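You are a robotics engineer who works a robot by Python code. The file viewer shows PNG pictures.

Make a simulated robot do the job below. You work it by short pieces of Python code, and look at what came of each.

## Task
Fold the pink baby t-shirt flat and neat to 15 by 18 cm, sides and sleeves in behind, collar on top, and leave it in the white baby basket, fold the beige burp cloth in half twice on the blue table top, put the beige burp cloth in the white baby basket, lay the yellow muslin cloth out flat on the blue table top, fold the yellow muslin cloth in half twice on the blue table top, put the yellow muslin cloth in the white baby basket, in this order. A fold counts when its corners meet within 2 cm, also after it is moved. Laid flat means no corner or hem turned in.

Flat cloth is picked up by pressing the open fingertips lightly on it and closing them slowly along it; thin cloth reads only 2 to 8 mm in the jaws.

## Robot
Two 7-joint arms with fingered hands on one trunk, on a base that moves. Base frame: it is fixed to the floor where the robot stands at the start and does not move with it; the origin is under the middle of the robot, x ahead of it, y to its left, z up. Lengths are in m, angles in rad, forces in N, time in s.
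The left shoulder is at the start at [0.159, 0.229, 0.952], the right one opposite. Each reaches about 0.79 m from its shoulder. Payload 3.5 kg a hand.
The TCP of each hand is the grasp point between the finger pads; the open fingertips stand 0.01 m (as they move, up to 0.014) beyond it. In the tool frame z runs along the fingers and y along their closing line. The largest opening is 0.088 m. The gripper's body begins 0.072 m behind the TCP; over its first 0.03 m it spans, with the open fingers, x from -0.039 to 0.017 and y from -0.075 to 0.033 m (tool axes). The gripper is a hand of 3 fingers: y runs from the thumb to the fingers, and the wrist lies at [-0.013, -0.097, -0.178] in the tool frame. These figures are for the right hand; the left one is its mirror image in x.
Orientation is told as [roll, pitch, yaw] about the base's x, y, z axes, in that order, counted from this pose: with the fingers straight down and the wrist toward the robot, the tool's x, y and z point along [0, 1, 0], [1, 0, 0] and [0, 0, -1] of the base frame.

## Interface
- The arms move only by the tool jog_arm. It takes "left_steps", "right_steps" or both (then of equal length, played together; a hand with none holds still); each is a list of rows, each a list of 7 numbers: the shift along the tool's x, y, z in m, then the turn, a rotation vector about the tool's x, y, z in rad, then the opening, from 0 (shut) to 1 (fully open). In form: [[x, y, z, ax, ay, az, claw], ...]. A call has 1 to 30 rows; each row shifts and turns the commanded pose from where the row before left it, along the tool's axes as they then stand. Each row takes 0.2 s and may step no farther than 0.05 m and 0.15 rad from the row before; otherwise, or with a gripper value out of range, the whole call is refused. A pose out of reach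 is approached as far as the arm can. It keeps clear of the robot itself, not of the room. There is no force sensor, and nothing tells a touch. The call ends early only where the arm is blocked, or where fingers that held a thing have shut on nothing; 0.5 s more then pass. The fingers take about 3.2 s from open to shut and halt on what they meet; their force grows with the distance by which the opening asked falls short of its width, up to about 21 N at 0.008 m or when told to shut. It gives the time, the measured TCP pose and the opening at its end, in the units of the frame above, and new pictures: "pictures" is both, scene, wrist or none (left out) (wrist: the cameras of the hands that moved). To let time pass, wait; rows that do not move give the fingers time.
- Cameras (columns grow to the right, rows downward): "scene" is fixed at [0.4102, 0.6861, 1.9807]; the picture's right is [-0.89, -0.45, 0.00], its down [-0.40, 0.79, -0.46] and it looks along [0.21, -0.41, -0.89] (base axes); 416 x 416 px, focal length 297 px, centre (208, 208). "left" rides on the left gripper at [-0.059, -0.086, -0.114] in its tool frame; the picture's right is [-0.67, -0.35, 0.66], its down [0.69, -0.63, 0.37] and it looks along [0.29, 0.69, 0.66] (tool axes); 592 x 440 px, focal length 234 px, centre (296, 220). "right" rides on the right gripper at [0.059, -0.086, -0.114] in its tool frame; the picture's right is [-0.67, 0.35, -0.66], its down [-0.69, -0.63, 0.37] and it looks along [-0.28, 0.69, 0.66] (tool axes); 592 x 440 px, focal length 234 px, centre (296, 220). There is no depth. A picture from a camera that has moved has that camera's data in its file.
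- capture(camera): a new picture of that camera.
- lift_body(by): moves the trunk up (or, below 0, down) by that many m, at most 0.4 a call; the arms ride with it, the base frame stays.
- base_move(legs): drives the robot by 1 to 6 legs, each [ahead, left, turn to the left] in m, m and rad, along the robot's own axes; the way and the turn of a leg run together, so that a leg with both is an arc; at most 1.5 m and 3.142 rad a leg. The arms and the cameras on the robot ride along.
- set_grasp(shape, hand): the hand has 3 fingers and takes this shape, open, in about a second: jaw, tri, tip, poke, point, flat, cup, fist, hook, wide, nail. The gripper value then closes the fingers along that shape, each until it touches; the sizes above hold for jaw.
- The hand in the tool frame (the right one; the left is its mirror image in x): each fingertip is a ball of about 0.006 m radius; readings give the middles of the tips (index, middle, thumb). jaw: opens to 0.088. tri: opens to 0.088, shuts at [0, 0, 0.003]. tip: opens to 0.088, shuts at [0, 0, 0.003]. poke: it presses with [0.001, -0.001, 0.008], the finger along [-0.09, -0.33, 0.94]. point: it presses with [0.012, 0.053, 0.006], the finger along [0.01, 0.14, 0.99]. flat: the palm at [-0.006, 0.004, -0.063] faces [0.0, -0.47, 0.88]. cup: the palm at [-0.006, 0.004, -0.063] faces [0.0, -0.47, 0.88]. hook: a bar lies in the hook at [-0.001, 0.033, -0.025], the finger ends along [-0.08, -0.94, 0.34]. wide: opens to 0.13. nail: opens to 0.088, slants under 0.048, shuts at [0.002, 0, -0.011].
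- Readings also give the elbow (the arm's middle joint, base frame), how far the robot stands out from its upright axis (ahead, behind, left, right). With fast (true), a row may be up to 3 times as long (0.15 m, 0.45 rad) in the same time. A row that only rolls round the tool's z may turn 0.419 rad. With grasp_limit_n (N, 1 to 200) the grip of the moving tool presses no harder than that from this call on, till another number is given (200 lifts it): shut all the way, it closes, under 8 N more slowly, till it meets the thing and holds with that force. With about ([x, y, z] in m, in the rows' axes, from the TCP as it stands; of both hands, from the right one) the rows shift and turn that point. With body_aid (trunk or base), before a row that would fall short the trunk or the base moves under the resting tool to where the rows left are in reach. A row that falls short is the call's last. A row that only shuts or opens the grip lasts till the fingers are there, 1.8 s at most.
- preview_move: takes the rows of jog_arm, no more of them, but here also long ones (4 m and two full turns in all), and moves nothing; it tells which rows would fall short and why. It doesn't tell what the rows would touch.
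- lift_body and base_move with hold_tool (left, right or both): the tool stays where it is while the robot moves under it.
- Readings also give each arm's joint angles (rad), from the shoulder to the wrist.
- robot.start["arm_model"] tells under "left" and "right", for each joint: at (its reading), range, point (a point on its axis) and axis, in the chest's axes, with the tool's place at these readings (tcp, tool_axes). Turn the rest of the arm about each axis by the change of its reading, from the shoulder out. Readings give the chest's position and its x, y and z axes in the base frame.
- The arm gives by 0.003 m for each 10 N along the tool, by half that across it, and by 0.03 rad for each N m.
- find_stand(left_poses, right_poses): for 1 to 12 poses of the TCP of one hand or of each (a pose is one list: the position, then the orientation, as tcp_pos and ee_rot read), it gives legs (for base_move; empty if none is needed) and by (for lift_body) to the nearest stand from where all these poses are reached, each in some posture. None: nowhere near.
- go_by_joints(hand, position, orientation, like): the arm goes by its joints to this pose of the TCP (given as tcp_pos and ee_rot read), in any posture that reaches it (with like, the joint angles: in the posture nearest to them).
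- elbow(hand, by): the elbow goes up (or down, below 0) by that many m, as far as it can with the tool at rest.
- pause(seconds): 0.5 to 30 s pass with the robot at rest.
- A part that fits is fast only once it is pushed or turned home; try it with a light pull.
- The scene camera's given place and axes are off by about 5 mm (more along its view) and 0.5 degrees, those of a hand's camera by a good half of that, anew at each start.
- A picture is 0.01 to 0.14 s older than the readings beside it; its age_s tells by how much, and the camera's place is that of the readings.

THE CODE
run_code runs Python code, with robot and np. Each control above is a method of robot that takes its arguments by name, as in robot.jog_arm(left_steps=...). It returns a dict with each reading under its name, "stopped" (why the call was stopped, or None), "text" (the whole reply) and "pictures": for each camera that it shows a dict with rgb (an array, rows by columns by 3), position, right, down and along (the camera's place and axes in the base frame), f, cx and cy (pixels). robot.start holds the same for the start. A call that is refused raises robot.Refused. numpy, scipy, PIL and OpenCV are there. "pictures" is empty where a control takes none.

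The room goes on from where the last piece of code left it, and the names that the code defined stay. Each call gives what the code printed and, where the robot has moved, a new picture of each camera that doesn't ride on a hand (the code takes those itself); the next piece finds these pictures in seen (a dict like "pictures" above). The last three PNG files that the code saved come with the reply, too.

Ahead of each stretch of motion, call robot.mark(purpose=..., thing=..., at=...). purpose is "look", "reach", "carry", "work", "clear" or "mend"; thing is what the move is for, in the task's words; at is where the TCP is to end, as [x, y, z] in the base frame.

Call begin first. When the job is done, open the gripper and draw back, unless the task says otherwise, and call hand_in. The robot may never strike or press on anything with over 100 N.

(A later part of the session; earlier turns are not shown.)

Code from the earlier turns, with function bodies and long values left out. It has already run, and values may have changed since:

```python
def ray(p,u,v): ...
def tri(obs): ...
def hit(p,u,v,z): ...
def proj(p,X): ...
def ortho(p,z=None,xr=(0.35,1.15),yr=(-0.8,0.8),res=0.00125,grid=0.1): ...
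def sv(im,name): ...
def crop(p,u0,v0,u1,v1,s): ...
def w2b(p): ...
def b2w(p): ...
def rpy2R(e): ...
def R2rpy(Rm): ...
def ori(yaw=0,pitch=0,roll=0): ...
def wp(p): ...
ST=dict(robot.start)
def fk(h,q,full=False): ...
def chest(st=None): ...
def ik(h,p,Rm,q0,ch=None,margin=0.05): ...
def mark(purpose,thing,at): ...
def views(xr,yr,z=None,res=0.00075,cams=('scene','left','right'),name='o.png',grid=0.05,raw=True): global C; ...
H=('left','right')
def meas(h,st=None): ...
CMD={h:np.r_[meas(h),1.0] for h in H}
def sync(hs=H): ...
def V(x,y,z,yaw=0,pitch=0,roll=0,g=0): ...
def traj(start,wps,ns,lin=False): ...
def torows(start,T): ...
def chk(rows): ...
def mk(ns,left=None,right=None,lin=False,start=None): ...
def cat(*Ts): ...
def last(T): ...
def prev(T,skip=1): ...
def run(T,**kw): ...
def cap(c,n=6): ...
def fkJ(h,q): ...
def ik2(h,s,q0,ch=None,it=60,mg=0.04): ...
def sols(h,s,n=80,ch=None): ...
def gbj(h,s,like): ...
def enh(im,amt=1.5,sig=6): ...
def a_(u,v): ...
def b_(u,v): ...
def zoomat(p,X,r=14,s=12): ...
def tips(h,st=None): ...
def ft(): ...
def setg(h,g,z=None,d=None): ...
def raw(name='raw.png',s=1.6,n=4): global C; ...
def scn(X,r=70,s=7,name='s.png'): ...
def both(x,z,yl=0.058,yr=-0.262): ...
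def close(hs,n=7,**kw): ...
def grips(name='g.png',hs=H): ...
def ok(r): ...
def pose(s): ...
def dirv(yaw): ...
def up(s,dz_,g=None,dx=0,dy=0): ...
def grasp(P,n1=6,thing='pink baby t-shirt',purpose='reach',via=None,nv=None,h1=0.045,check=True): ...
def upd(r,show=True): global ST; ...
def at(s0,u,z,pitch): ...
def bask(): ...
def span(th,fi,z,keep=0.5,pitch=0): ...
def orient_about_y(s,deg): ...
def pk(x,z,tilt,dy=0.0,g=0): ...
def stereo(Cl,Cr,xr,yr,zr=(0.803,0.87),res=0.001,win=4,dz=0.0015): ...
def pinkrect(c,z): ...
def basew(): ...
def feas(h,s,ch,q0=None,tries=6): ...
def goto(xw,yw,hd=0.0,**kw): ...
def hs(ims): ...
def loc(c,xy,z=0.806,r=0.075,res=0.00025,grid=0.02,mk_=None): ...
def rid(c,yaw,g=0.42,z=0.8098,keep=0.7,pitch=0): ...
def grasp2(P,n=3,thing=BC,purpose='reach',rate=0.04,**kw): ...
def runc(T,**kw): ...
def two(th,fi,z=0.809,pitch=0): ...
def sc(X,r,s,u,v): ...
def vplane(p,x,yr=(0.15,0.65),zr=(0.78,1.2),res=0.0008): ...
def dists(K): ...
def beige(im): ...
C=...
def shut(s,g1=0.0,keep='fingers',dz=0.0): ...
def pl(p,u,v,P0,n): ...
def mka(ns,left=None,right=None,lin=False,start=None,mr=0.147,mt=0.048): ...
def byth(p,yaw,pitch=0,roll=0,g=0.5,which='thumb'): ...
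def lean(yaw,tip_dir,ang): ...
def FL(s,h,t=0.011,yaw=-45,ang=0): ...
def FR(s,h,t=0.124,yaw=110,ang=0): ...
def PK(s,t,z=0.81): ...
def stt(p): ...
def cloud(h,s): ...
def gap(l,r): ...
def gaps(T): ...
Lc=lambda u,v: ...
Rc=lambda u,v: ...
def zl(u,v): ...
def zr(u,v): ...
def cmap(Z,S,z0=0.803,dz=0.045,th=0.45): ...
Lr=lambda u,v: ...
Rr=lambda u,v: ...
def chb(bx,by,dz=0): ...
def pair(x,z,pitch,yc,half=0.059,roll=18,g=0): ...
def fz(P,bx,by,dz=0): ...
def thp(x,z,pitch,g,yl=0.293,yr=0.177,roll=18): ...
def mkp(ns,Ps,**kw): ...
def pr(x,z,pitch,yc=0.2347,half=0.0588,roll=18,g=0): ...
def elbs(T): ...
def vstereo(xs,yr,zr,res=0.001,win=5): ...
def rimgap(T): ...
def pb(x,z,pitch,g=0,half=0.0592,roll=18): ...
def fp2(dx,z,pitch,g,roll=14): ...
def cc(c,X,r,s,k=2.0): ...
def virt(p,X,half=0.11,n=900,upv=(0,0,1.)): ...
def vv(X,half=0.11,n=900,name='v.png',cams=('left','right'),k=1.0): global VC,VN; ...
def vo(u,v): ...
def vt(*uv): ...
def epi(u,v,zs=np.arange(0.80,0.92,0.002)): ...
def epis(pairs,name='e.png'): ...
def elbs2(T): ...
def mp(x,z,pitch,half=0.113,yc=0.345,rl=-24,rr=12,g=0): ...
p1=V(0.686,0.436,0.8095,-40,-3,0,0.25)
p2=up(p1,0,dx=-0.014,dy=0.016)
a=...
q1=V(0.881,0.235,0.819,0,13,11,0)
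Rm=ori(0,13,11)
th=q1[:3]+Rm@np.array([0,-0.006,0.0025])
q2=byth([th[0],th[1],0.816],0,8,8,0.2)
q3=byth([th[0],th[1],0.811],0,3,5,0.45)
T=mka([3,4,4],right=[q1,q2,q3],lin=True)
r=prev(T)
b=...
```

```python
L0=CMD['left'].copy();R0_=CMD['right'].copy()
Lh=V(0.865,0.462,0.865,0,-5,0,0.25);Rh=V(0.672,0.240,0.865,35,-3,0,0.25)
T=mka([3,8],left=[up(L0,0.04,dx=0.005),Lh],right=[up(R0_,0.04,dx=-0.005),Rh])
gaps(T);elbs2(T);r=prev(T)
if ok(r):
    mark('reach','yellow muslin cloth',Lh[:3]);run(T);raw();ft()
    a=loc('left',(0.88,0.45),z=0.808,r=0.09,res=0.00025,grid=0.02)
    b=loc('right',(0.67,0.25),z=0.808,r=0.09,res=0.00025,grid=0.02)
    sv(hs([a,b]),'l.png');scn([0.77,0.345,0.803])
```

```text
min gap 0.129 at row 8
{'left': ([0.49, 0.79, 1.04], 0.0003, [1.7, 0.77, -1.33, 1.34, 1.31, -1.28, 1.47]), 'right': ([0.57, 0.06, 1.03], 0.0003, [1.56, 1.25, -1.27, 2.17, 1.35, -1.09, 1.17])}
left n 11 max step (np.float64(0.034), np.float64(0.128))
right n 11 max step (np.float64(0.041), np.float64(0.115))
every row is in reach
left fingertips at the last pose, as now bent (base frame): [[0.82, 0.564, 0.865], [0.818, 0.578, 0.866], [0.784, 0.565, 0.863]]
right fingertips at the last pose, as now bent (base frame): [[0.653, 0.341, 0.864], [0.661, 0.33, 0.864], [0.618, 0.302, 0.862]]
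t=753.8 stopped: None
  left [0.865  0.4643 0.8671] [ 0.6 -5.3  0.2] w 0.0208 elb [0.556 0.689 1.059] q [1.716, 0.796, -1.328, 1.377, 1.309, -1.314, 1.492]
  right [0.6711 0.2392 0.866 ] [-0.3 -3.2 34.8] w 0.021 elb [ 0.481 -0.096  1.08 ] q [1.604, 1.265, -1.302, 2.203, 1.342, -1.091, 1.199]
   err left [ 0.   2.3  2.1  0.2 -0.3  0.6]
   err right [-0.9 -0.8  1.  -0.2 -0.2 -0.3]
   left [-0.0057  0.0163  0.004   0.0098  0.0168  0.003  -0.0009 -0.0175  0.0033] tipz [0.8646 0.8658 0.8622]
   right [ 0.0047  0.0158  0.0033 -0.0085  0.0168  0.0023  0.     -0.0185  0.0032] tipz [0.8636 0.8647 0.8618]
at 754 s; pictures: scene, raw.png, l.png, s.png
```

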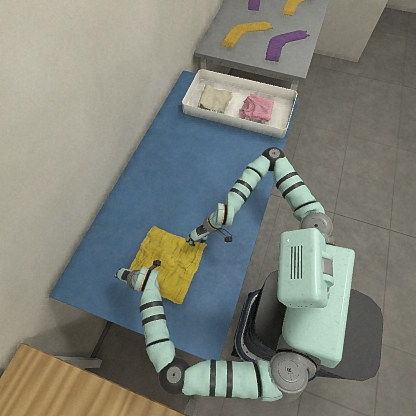

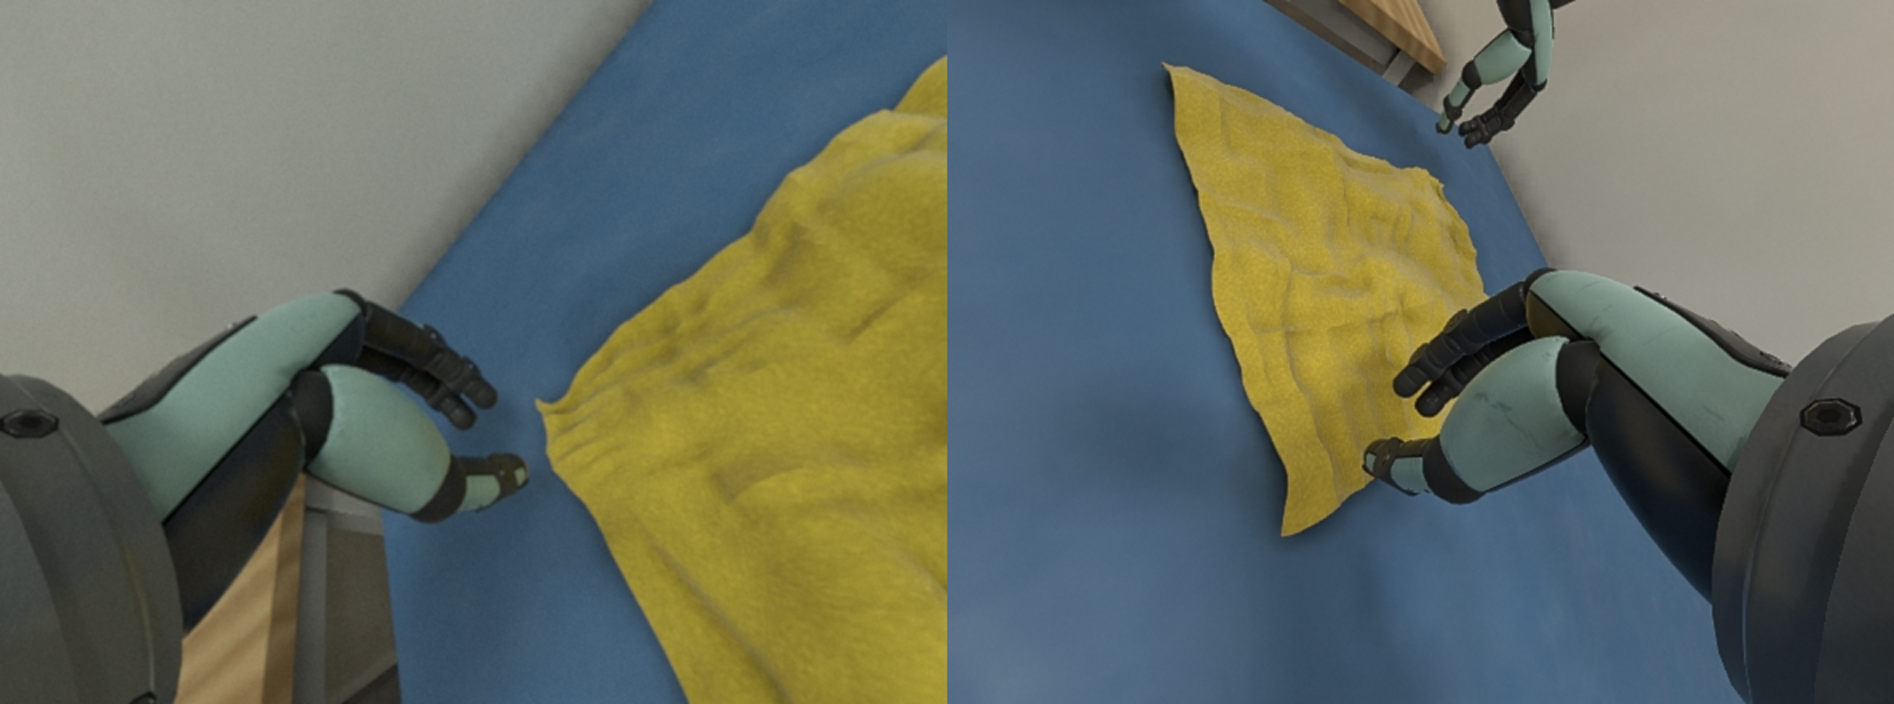

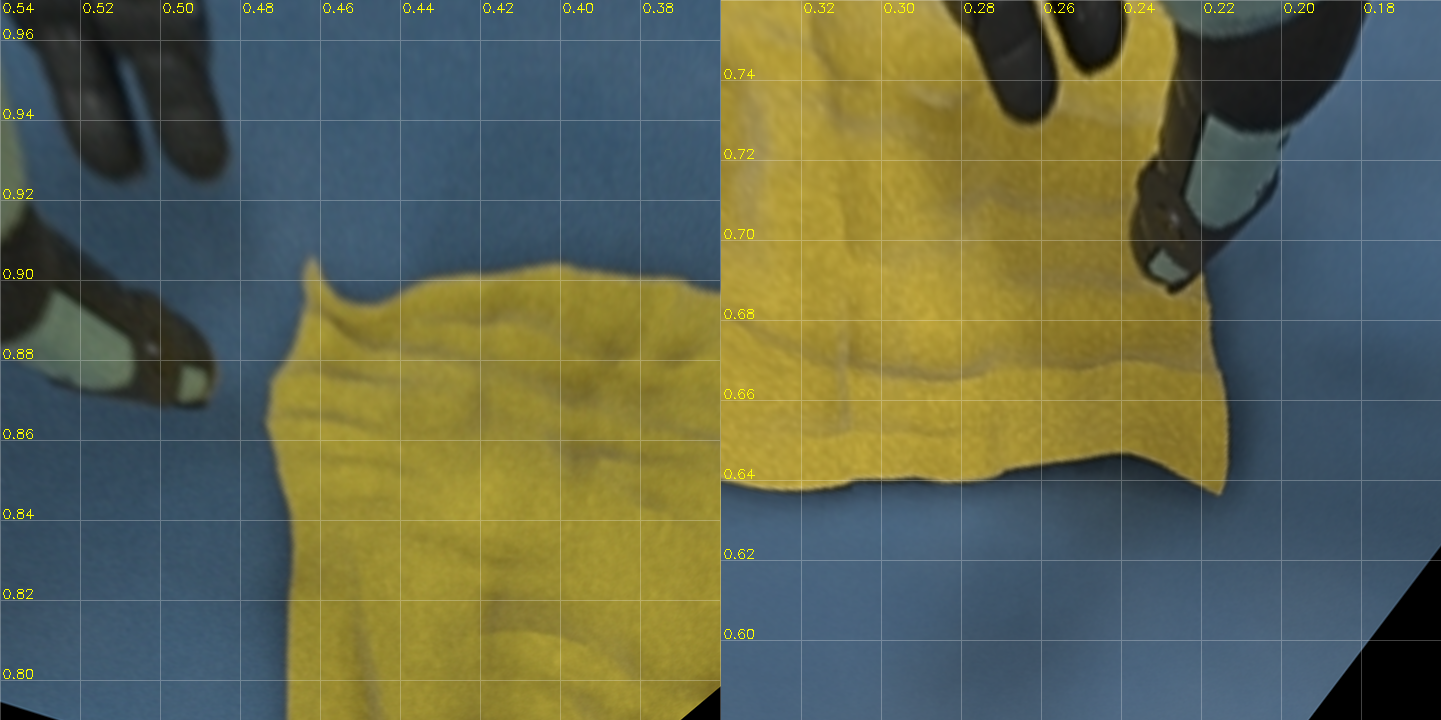

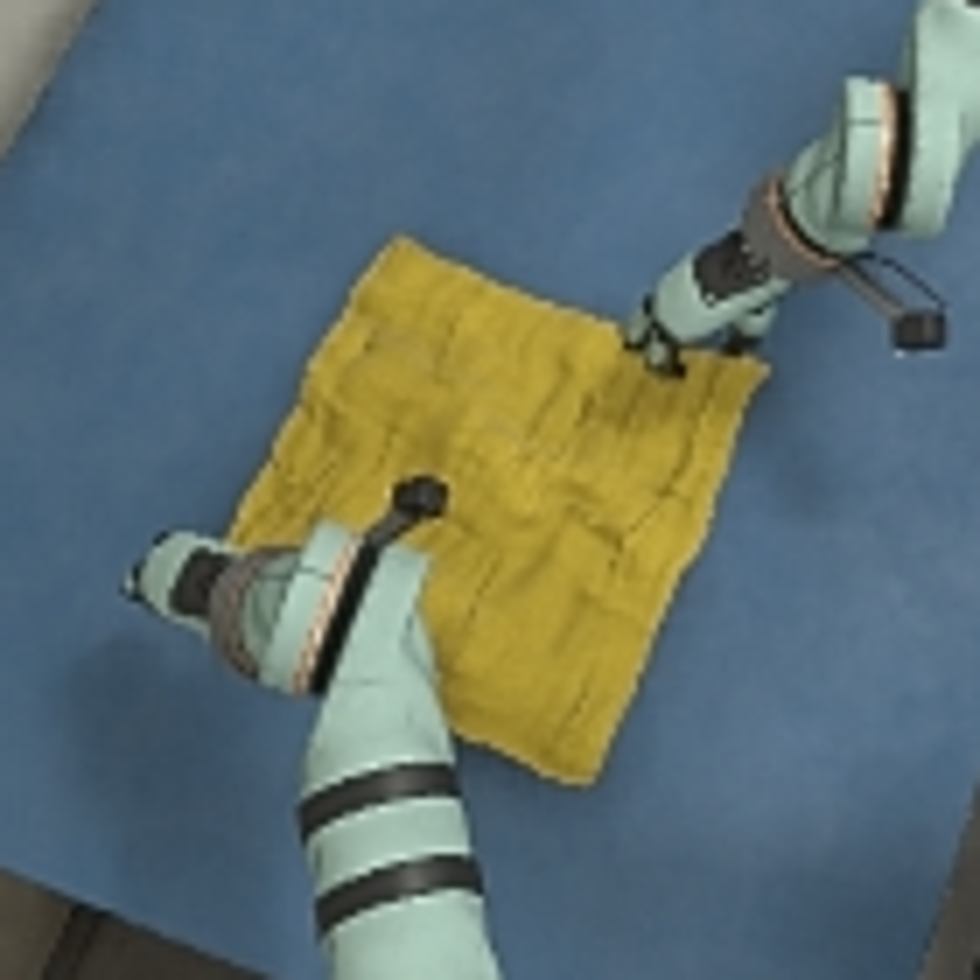

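```python
raw(n=8)
vv(np.array([0.89,0.455,0.81]),half=0.045,n=800)
```

```text
at 754 s; pictures: raw.png, v.png
```

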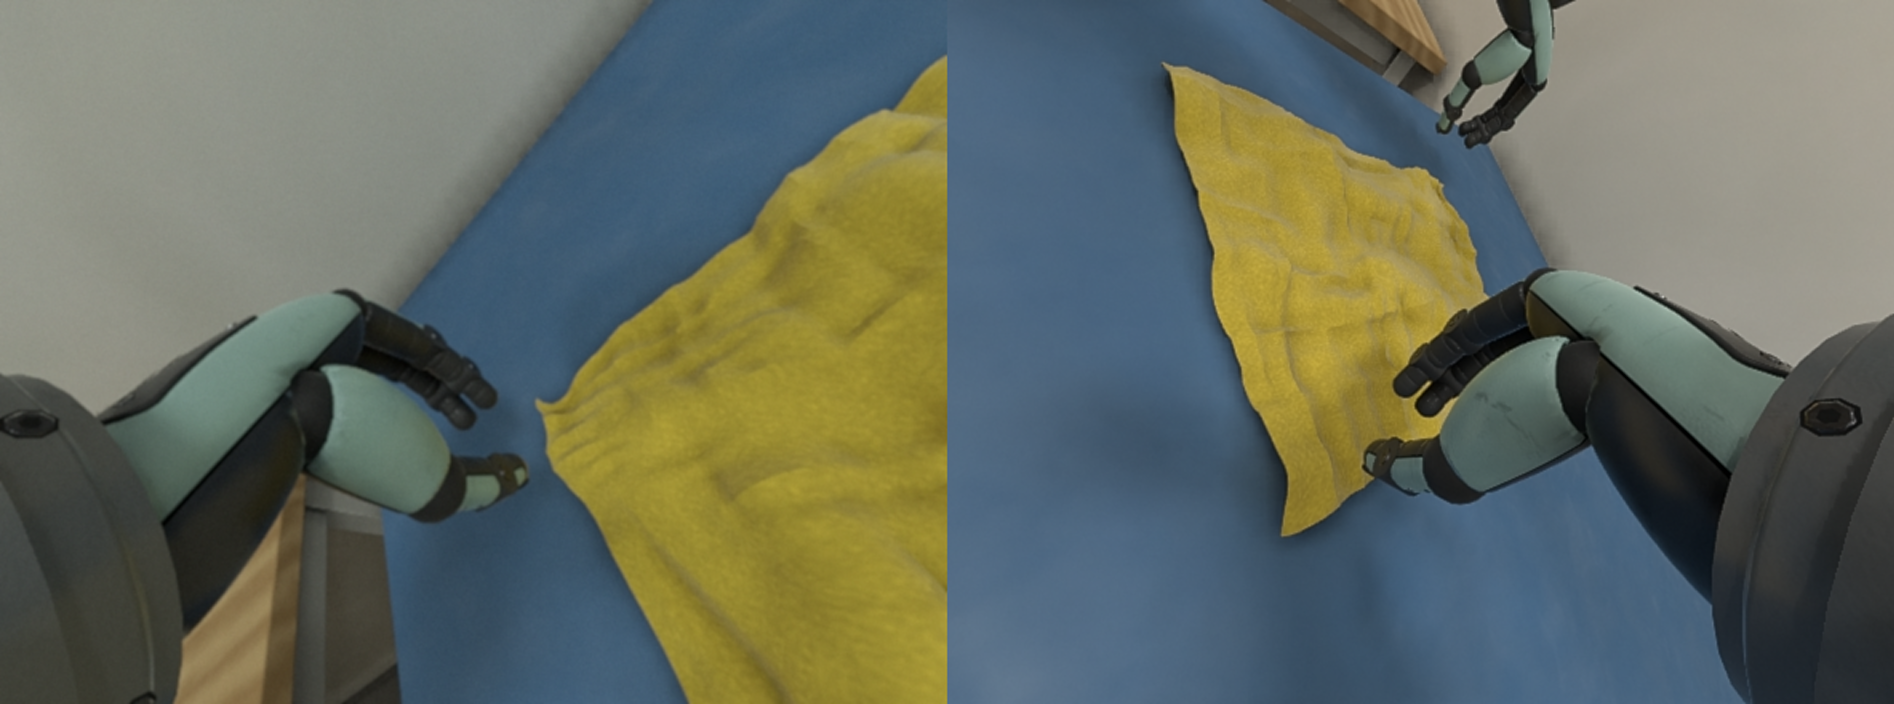

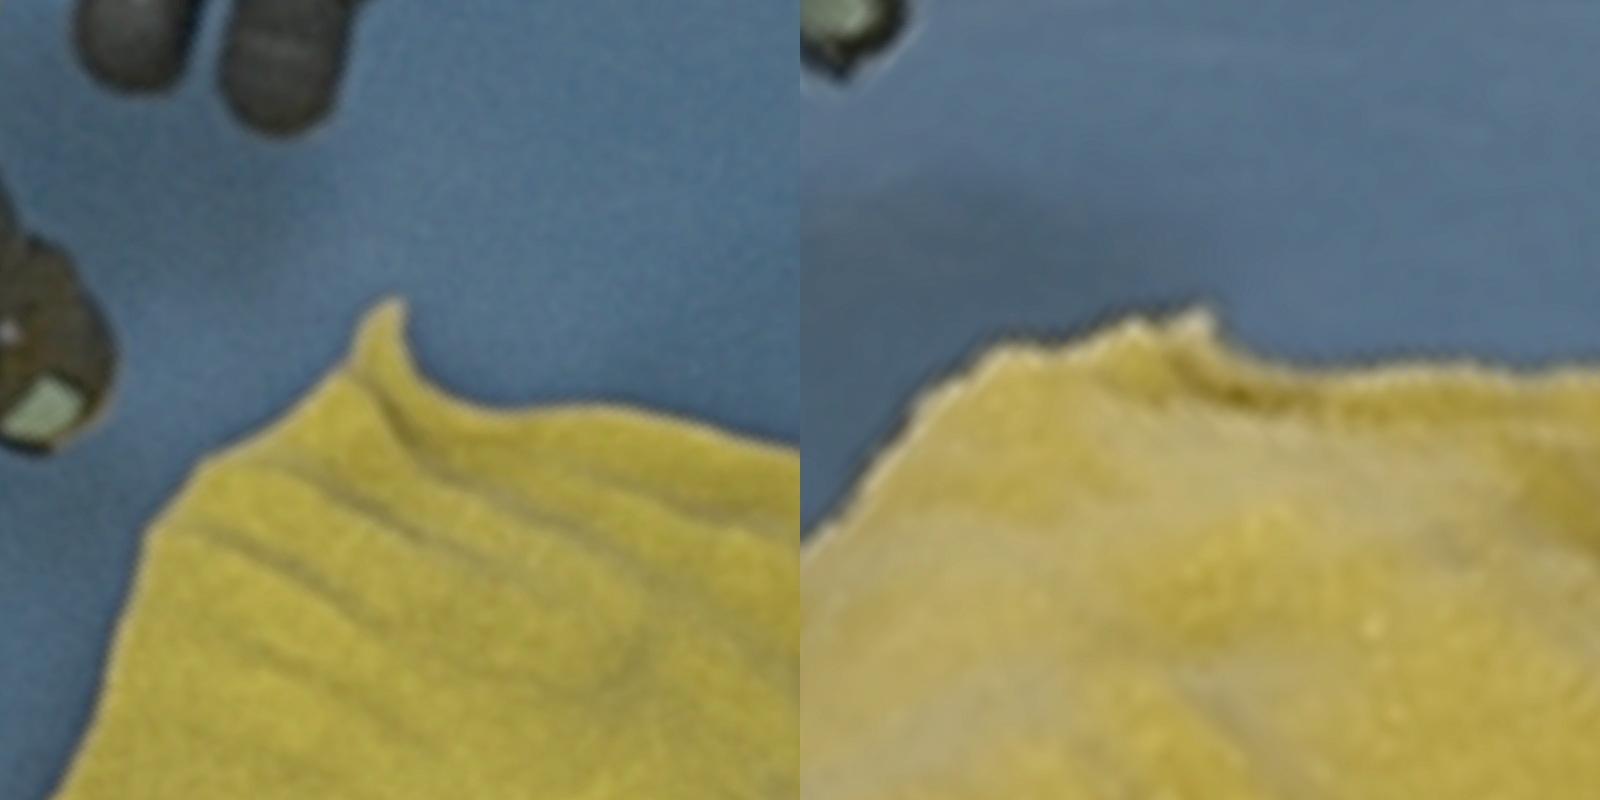

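```python
L1=V(0.878,0.449,0.8095,0,-2,0,0.25);R1=V(0.666,0.238,0.8095,35,-3,0,0.25)
L2=up(L1,0,dx=0.005,dy=0.006);R2=up(R1,0,dx=-0.004,dy=-0.004)
T=cat(mka([3,3],left=[up(L1,0.018,dx=-0.004),L1],right=[up(R1,0.018,dx=0.003),R1]),mka([1,3,1],left=[L1,L2,L2],right=[R1,R2,R2],lin=True,start={'left':L1,'right':R1}))
Lh=V(0.70,0.46,0.90,0,-10,-10,0.25);Rh=V(0.69,0.225,0.90,0,-10,10,0.25)
T2=mka([3,7],left=[up(L2,0.04,dx=-0.004),Lh],right=[up(R2,0.035),Rh],start=last(T))
gaps(cat(T,T2));r=prev(cat(T,T2))
if ok(r):
    mark('work','yellow muslin cloth',L2[:3]);run(T)
    mark('clear','yellow muslin cloth',Lh[:3]);run(T2);upd(robot.pause(seconds=1.5));raw(n=6);ft()
    a=loc('left',(0.77,0.345),z=0.808,r=0.18,res=0.0005,grid=0.05)
    b=loc('right',(0.77,0.345),z=0.808,r=0.18,res=0.0005,grid=0.05)
    sv(hs([a,b]),'l.png');scn([0.77,0.345,0.803])
```

```text
min gap 0.123 at row 20
left n 21 max step (np.float64(0.038), np.float64(0.048))
right n 21 max step (np.float64(0.016), np.float64(0.134))
every row is in reach
left fingertips at the last pose, as now bent (base frame): [[0.656, 0.541, 0.901], [0.655, 0.555, 0.9], [0.621, 0.542, 0.895]]
right fingertips at the last pose, as now bent (base frame): [[0.671, 0.315, 0.901], [0.674, 0.301, 0.9], [0.639, 0.306, 0.895]]
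t=756.5 stopped: None
  left [0.8836 0.4576 0.8118] [ 0.3 -2.3  0.2] w 0.0208 elb [0.563 0.659 1.03 ] q [1.66, 0.668, -1.356, 1.155, 1.292, -1.19, 1.374]
  right [0.661  0.2336 0.8119] [-0.4 -3.2 34.9] w 0.0216 elb [ 0.478 -0.1    1.047] q [1.454, 1.237, -1.325, 2.213, 1.131, -1.044, 1.246]
   err left [ 0.6  2.6  2.3  0.2 -0.3  0.3]
   err right [-1.  -0.4  2.4 -0.1 -0.2 -0.4]
t=759.1 stopped: None
  left [0.6998 0.4619 0.9012] [ -9.5 -10.2   0.3] w 0.0208 elb [0.502 0.781 1.084] q [1.669, 1.159, -1.292, 2.229, 1.227, -1.513, 2.098]
  right [0.6888 0.2246 0.9012] [ 10.1 -10.3  -0.1] w 0.0221 elb [ 0.482 -0.095  1.086] q [1.621, 1.264, -1.265, 2.3, 1.206, -1.464, 2.066]
   err left [-0.2  1.9  1.2  0.3 -0.2  0.5]
   err right [-1.2 -0.4  1.2 -0.1 -0.3  0.1]
t=760.6 stopped: None
  left [0.6999 0.4619 0.901 ] [ -9.5 -10.1   0.3] w 0.0208 elb [0.502 0.781 1.084] q [1.67, 1.157, -1.293, 2.227, 1.229, -1.513, 2.096]
  right [0.6887 0.2246 0.9013] [ 10.1 -10.3  -0.1] w 0.0221 elb [ 0.482 -0.095  1.086] q [1.621, 1.264, -1.265, 2.3, 1.206, -1.464, 2.066]
   left [-0.0057  0.0163  0.004   0.0098  0.0168  0.003  -0.0009 -0.0175  0.0033] tipz [0.9009 0.8994 0.8949]
   right [ 0.0047  0.0158  0.0033 -0.0085  0.0168  0.0023 -0.0005 -0.0178  0.0015] tipz [0.9017 0.9006 0.8966]
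at 761 s; pictures: scene, raw.png, l.png, s.png
```

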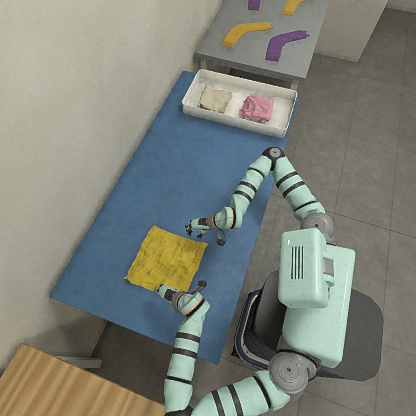

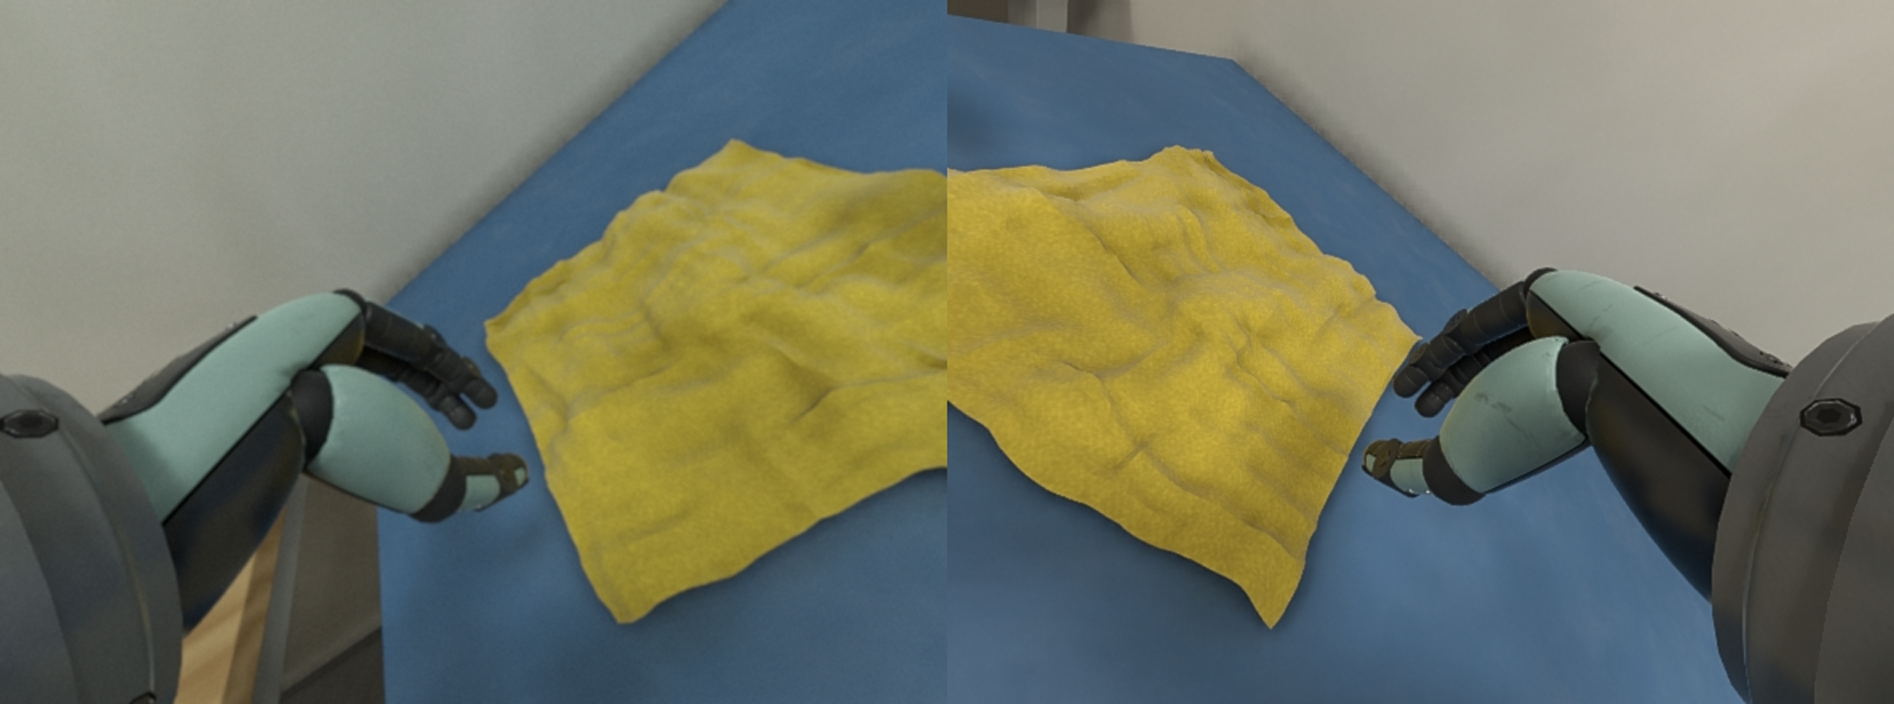

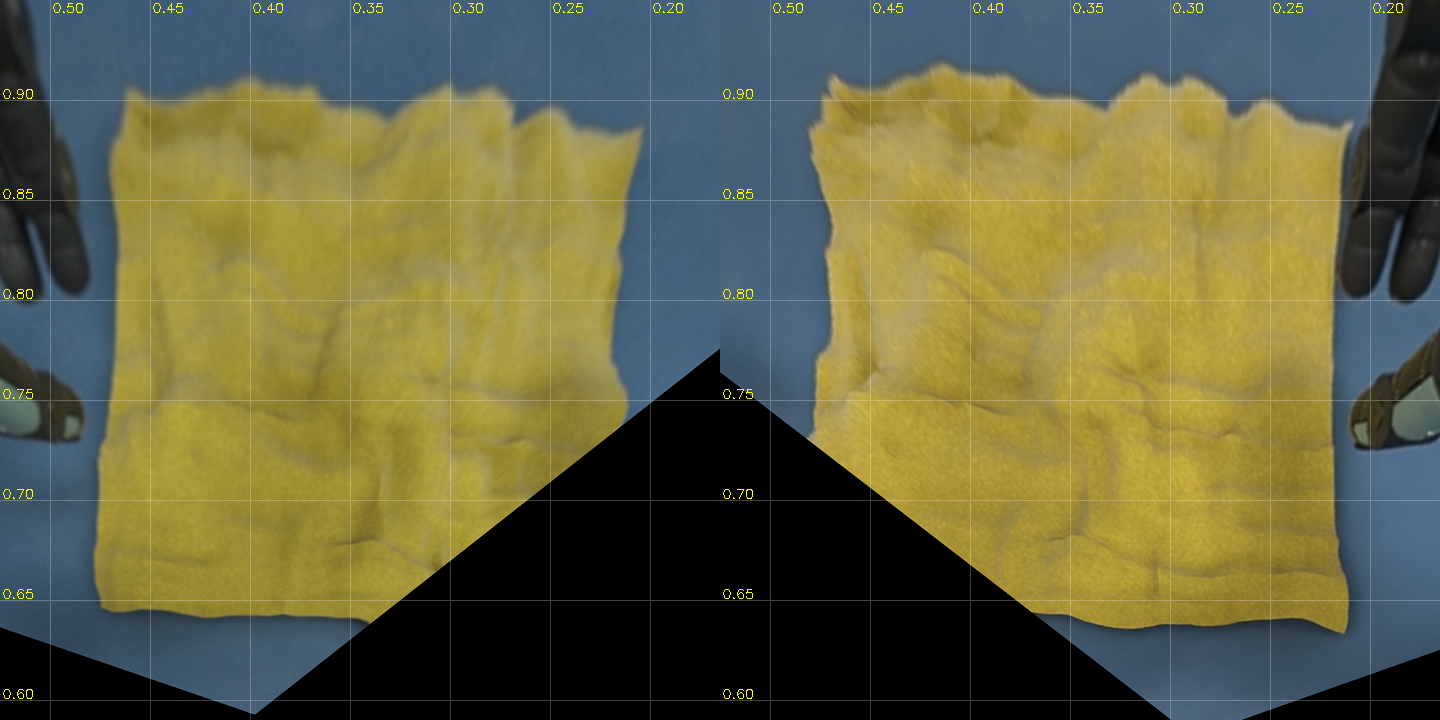

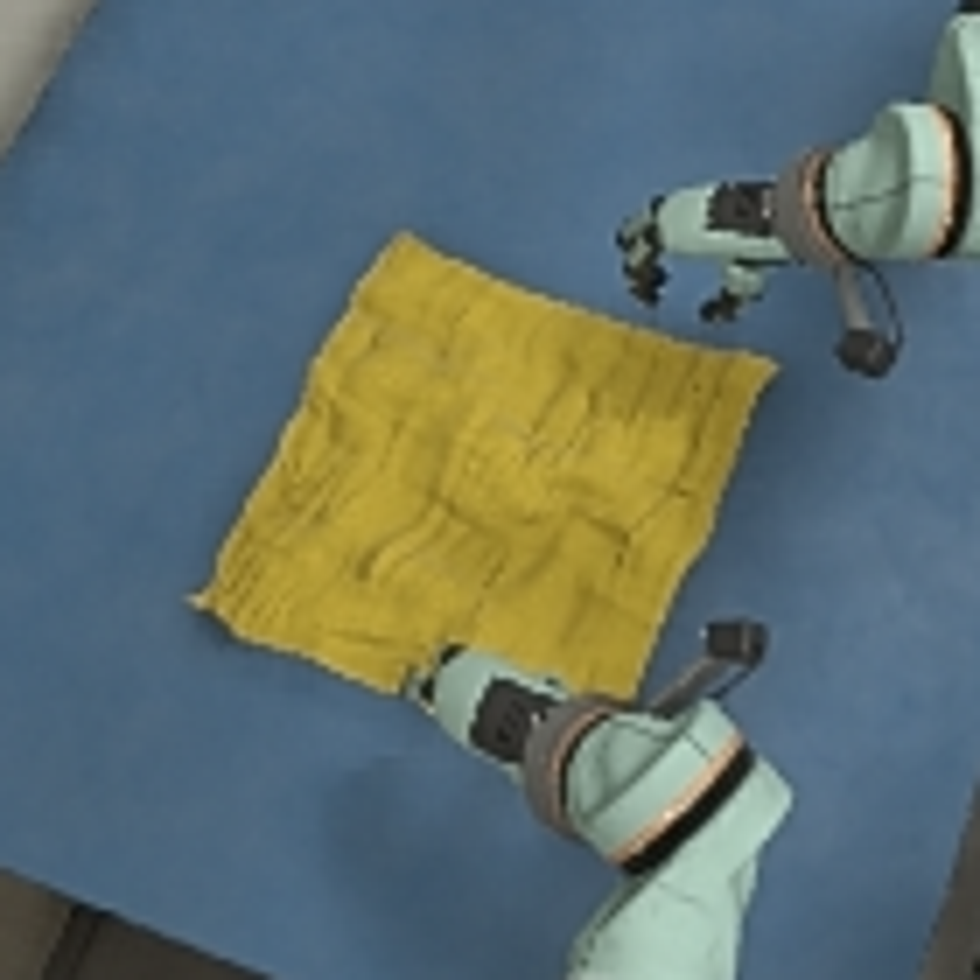

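```python
print(basew())
def shiftT(T,dx,dy=0): return {h:T[h]+np.array([dx,dy,0,0,0,0,0]) for h in T}
yl,yr=0.457,0.231
def seq(roll=12):
    P=[mp(0.712,0.81,-3,0.103,0.343,-3,3,0.25),mp(0.484,0.81,-3,0.103,0.343,-3,3,0.25),
       thp(0.385,0.83,-45,.55,yl,yr,roll),thp(0.392,0.786,-62,.55,yl,yr,roll),thp(0.432,0.782,-62,.55,yl,yr,roll),thp(0.437,0.811,-58,0,yl,yr,roll),
       mp(0.46,0.87,-40,0.113,0.344,-roll,roll),mp(0.53,0.925,-8,0.113,0.344,-roll,roll),mp(0.60,0.865,14,0.113,0.344,-roll,roll),mp(0.652,0.825,20,0.113,0.344,-roll,roll),mp(0.675,0.815,8,0.113,0.344,-roll,roll,0.45)]
    return P
for bx in (-0.08,-0.06,-0.04,-0.02):
  for roll in (12,):
    P=seq(roll);d=basew()[0]-bx
    for h in H:
        q=np.array(ST[h+'_joint angles']);s0=CMD[h]+np.array([d,0,0,0,0,0,0]);out=[]
        for p in P:
            s1=p[h]+np.array([d,0,0,0,0,0,0])
            for t in np.linspace(0.2,1,5): q,e,el=ik2(h,s0+(s1-s0)*t,q)
            s0=s1;out.append('%.3f/%.2f'%(e,el[2]))
        print(bx,h,' '.join(out))
```

```text
[0.1563 0.3547 0.0547]
-0.08 left 0.000/1.02 0.000/1.05 0.000/0.98 0.000/0.93 0.000/0.94 0.000/0.95 0.000/1.03 0.000/1.13 0.000/1.09 0.002/1.04 0.009/1.02
-0.08 right 0.000/1.02 0.000/1.05 0.000/0.79 0.000/0.78 0.000/0.78 0.000/0.78 0.000/0.80 0.000/0.88 0.000/0.93 0.000/1.02 0.000/0.97
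-0.06 left 0.000/1.02 0.000/1.05 0.001/0.77 0.000/0.76 0.000/0.75 0.000/0.75 0.000/0.76 0.000/0.86 0.000/0.91 0.000/0.97 0.000/0.93
-0.06 right 0.000/1.02 0.000/1.05 0.009/0.77 0.000/0.76 0.000/0.75 0.000/0.75 0.000/0.76 0.000/0.86 0.000/0.91 0.000/0.96 0.000/0.93
-0.04 left 0.000/1.02 0.000/1.05 0.013/0.77 0.000/0.77 0.000/0.75 0.000/0.76 0.000/0.76 0.000/0.85 0.000/0.90 0.000/0.94 0.000/0.91
-0.04 right 0.000/1.02 0.000/1.05 0.021/0.77 0.000/0.77 0.000/0.75 0.000/0.76 0.000/0.76 0.000/0.85 0.000/0.90 0.000/0.93 0.000/0.90
-0.02 left 0.000/1.02 0.000/1.04 0.024/0.79 0.000/0.78 0.000/0.76 0.000/0.77 0.003/0.76 0.000/0.84 0.000/0.88 0.000/0.91 0.000/0.89
-0.02 right 0.000/1.02 0.000/1.05 0.033/0.78 0.000/0.78 0.000/0.76 0.000/0.77 0.012/0.76 0.000/0.84 0.000/0.88 0.000/0.91 0.000/0.88
at 761 s; pictures: none, as the robot has not moved
```

```python
mark('reach','yellow muslin cloth',CMD['left'][:3])
r=goto(-0.07,0.345,hold_tool='both');print(r['stopped'],CMD)
raw(n=6)
a=loc('left',(0.77,0.345),z=0.808,r=0.18,res=0.0005,grid=0.05)
b=loc('right',(0.77,0.345),z=0.808,r=0.18,res=0.0005,grid=0.05)
sv(hs([a,b]),'l.png')
```

```text
t=765.8 stopped: None
  left [0.7021 0.4629 0.9004] [ -9.6 -10.    0.3] w 0.0208 elb [0.333 0.667 1.056] q [1.703, 0.747, -1.234, 1.096, 1.326, -1.03, 1.211]
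  right [0.6907 0.2255 0.9005] [ 10.1 -10.3   0.1] w 0.0221 elb [0.33  0.008 1.057] q [1.682, 0.808, -1.234, 1.201, 1.304, -1.04, 1.272]
base [-0.0707  0.3474  0.2266]
None {'left': array([  0.7021,   0.4629,   0.9004,   0.3412, -10.0268,  -9.6257,   0.25  ]), 'right': array([  0.6907,   0.2255,   0.9005,   0.0547, -10.3132,  10.0841,   0.25  ])}
at 766 s; pictures: scene, raw.png, l.png
```

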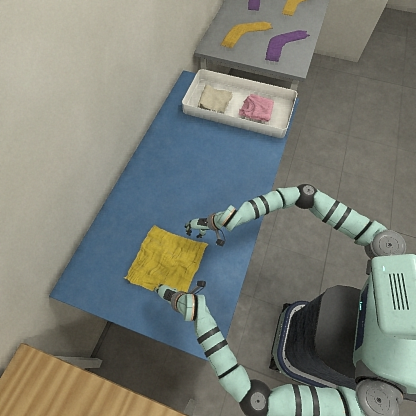

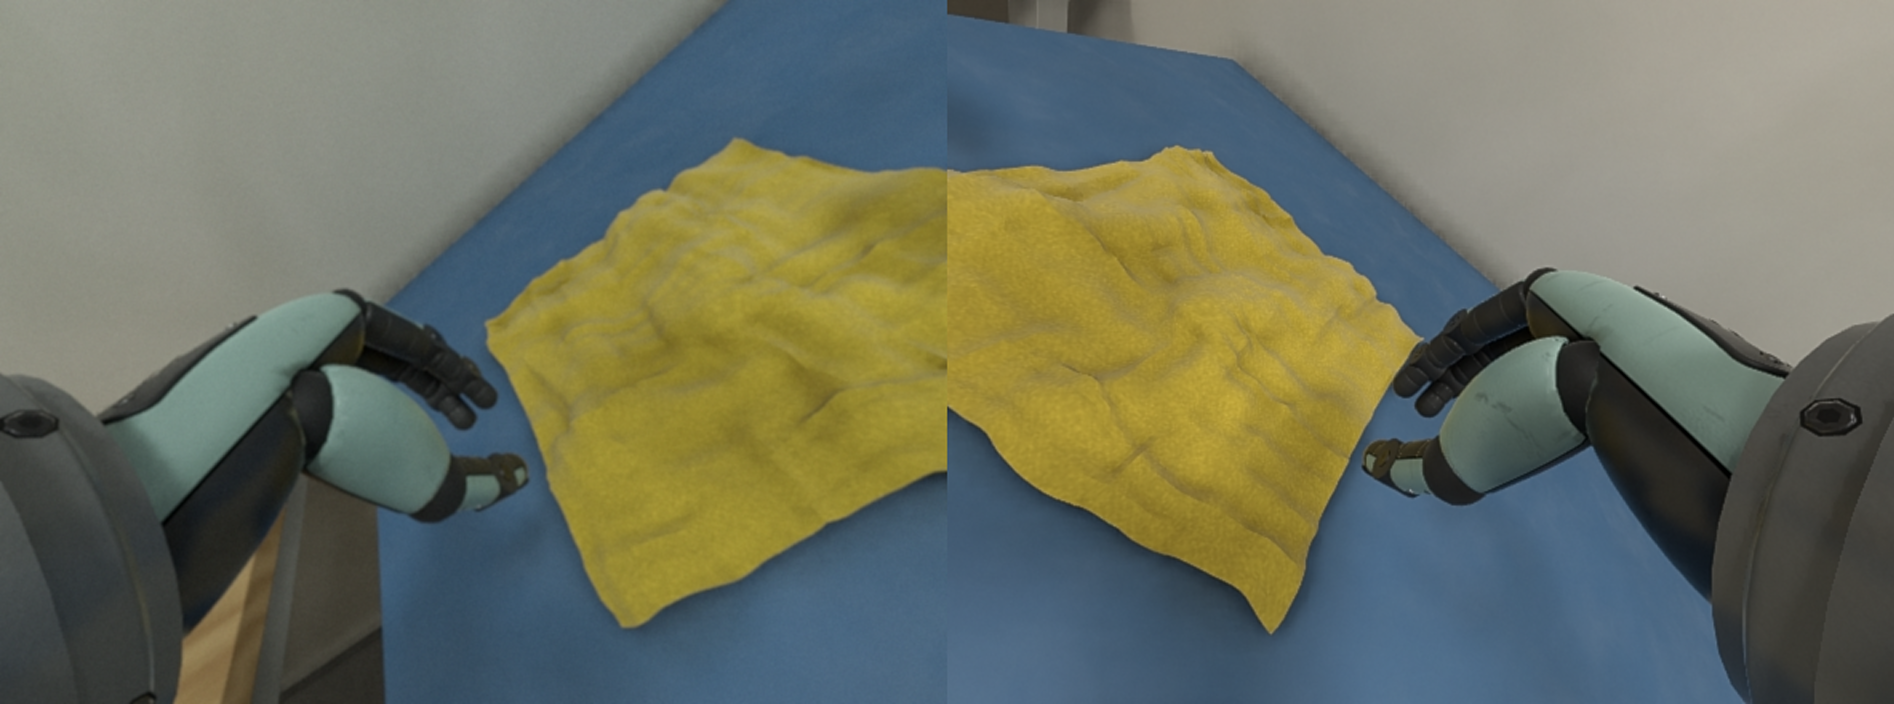

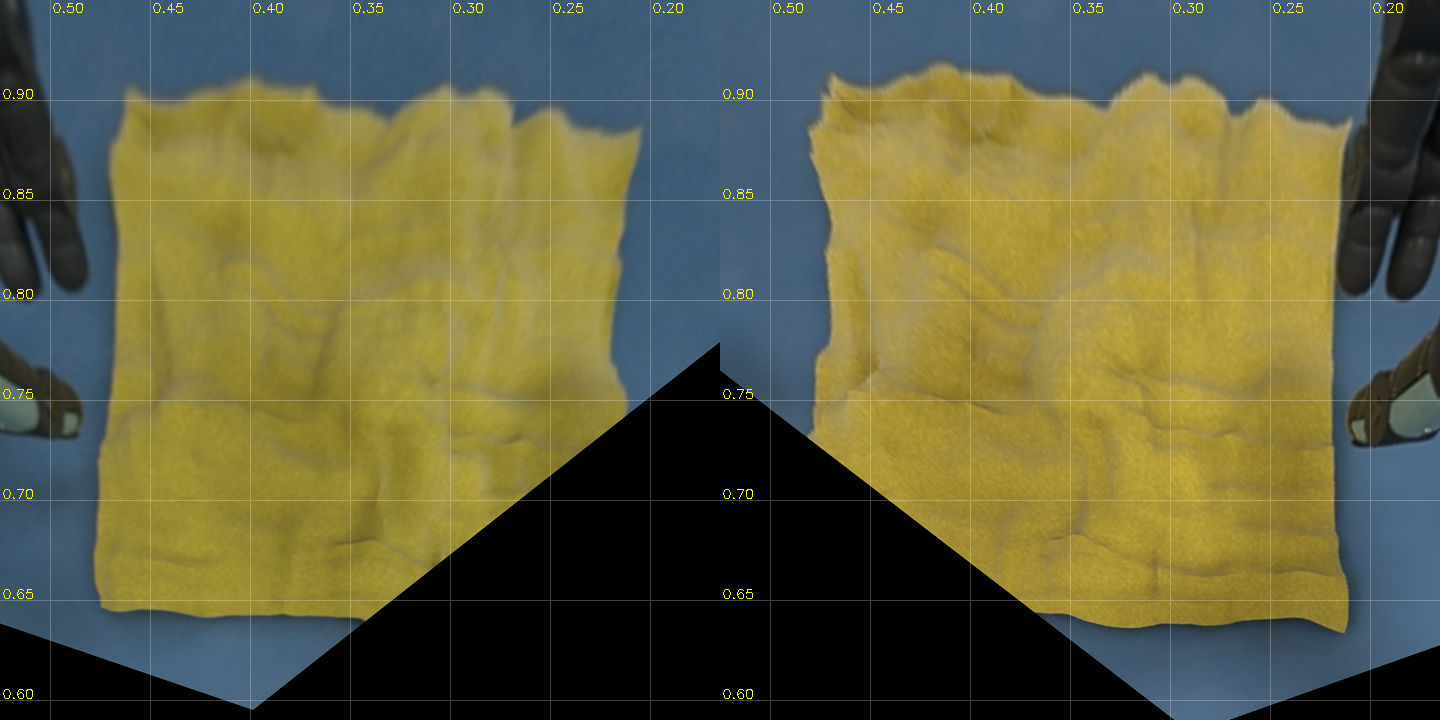

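```python
L1=V(0.708,0.446,0.810,0,-2,-2,0.25);R1=V(0.702,0.243,0.810,0,-2,2,0.25)
L2=up(L1,0,dx=-0.228,dy=0.001);R2=up(R1,0,dx=-0.222,dy=-0.001)
T=cat(mka([3,3],left=[up(L1,0.02),L1],right=[up(R1,0.02),R1]),mka([1,2,10,2],left=[L1,up(L1,0,dx=-0.015),up(L2,0,dx=0.015),L2],right=[R1,up(R1,0,dx=-0.015),up(R2,0,dx=0.015),R2],lin=True,start={'left':L1,'right':R1}))
gaps(T);r=prev(T)
if ok(r):
    mark('work','yellow muslin cloth',L2[:3]);run(T);raw(n=6);ft()
    a=loc('left',(0.52,0.345),z=0.805,r=0.18,res=0.0005,grid=0.05)
    b=loc('right',(0.52,0.345),z=0.805,r=0.18,res=0.0005,grid=0.05)
    sv(hs([a,b]),'l.png');scn([0.54,0.345,0.803])
```

```text
min gap 0.057 at row 2
left n 21 max step (np.float64(0.033), np.float64(0.093))
right n 21 max step (np.float64(0.033), np.float64(0.097))
every row is in reach
left fingertips at the last pose, as now bent (base frame): [[0.438, 0.5, 0.807], [0.437, 0.514, 0.807], [0.403, 0.5, 0.806]]
right fingertips at the last pose, as now bent (base frame): [[0.461, 0.305, 0.807], [0.464, 0.292, 0.808], [0.428, 0.296, 0.808]]
t=770.5 stopped: None
  left [0.4788 0.4473 0.811 ] [-2.2 -2.2 -0.2] w 0.0221 elb [0.3   0.74  1.043] q [1.581, 0.988, -1.396, 2.059, 1.206, -1.55, 2.049]
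  right [0.4793 0.2417 0.8116] [ 2.3 -1.9  0.1] w 0.0216 elb [ 0.302 -0.051  1.044] q [1.58, 1.002, -1.395, 2.065, 1.213, -1.55, 2.051]
   err left [-1.2  0.3  1.  -0.2 -0.2 -0.2]
   err right [-0.7 -0.3  1.6  0.1  0.1  0.3]
   left [-0.0057  0.0163  0.004   0.0098  0.0168  0.003  -0.0009 -0.0175  0.0033] tipz [0.8078 0.8083 0.8071]
   right [ 0.0047  0.0158  0.0033 -0.0085  0.0168  0.0023 -0.0004 -0.0178  0.0029] tipz [0.809  0.8095 0.8081]
at 771 s; pictures: scene, raw.png, l.png, s.png
```

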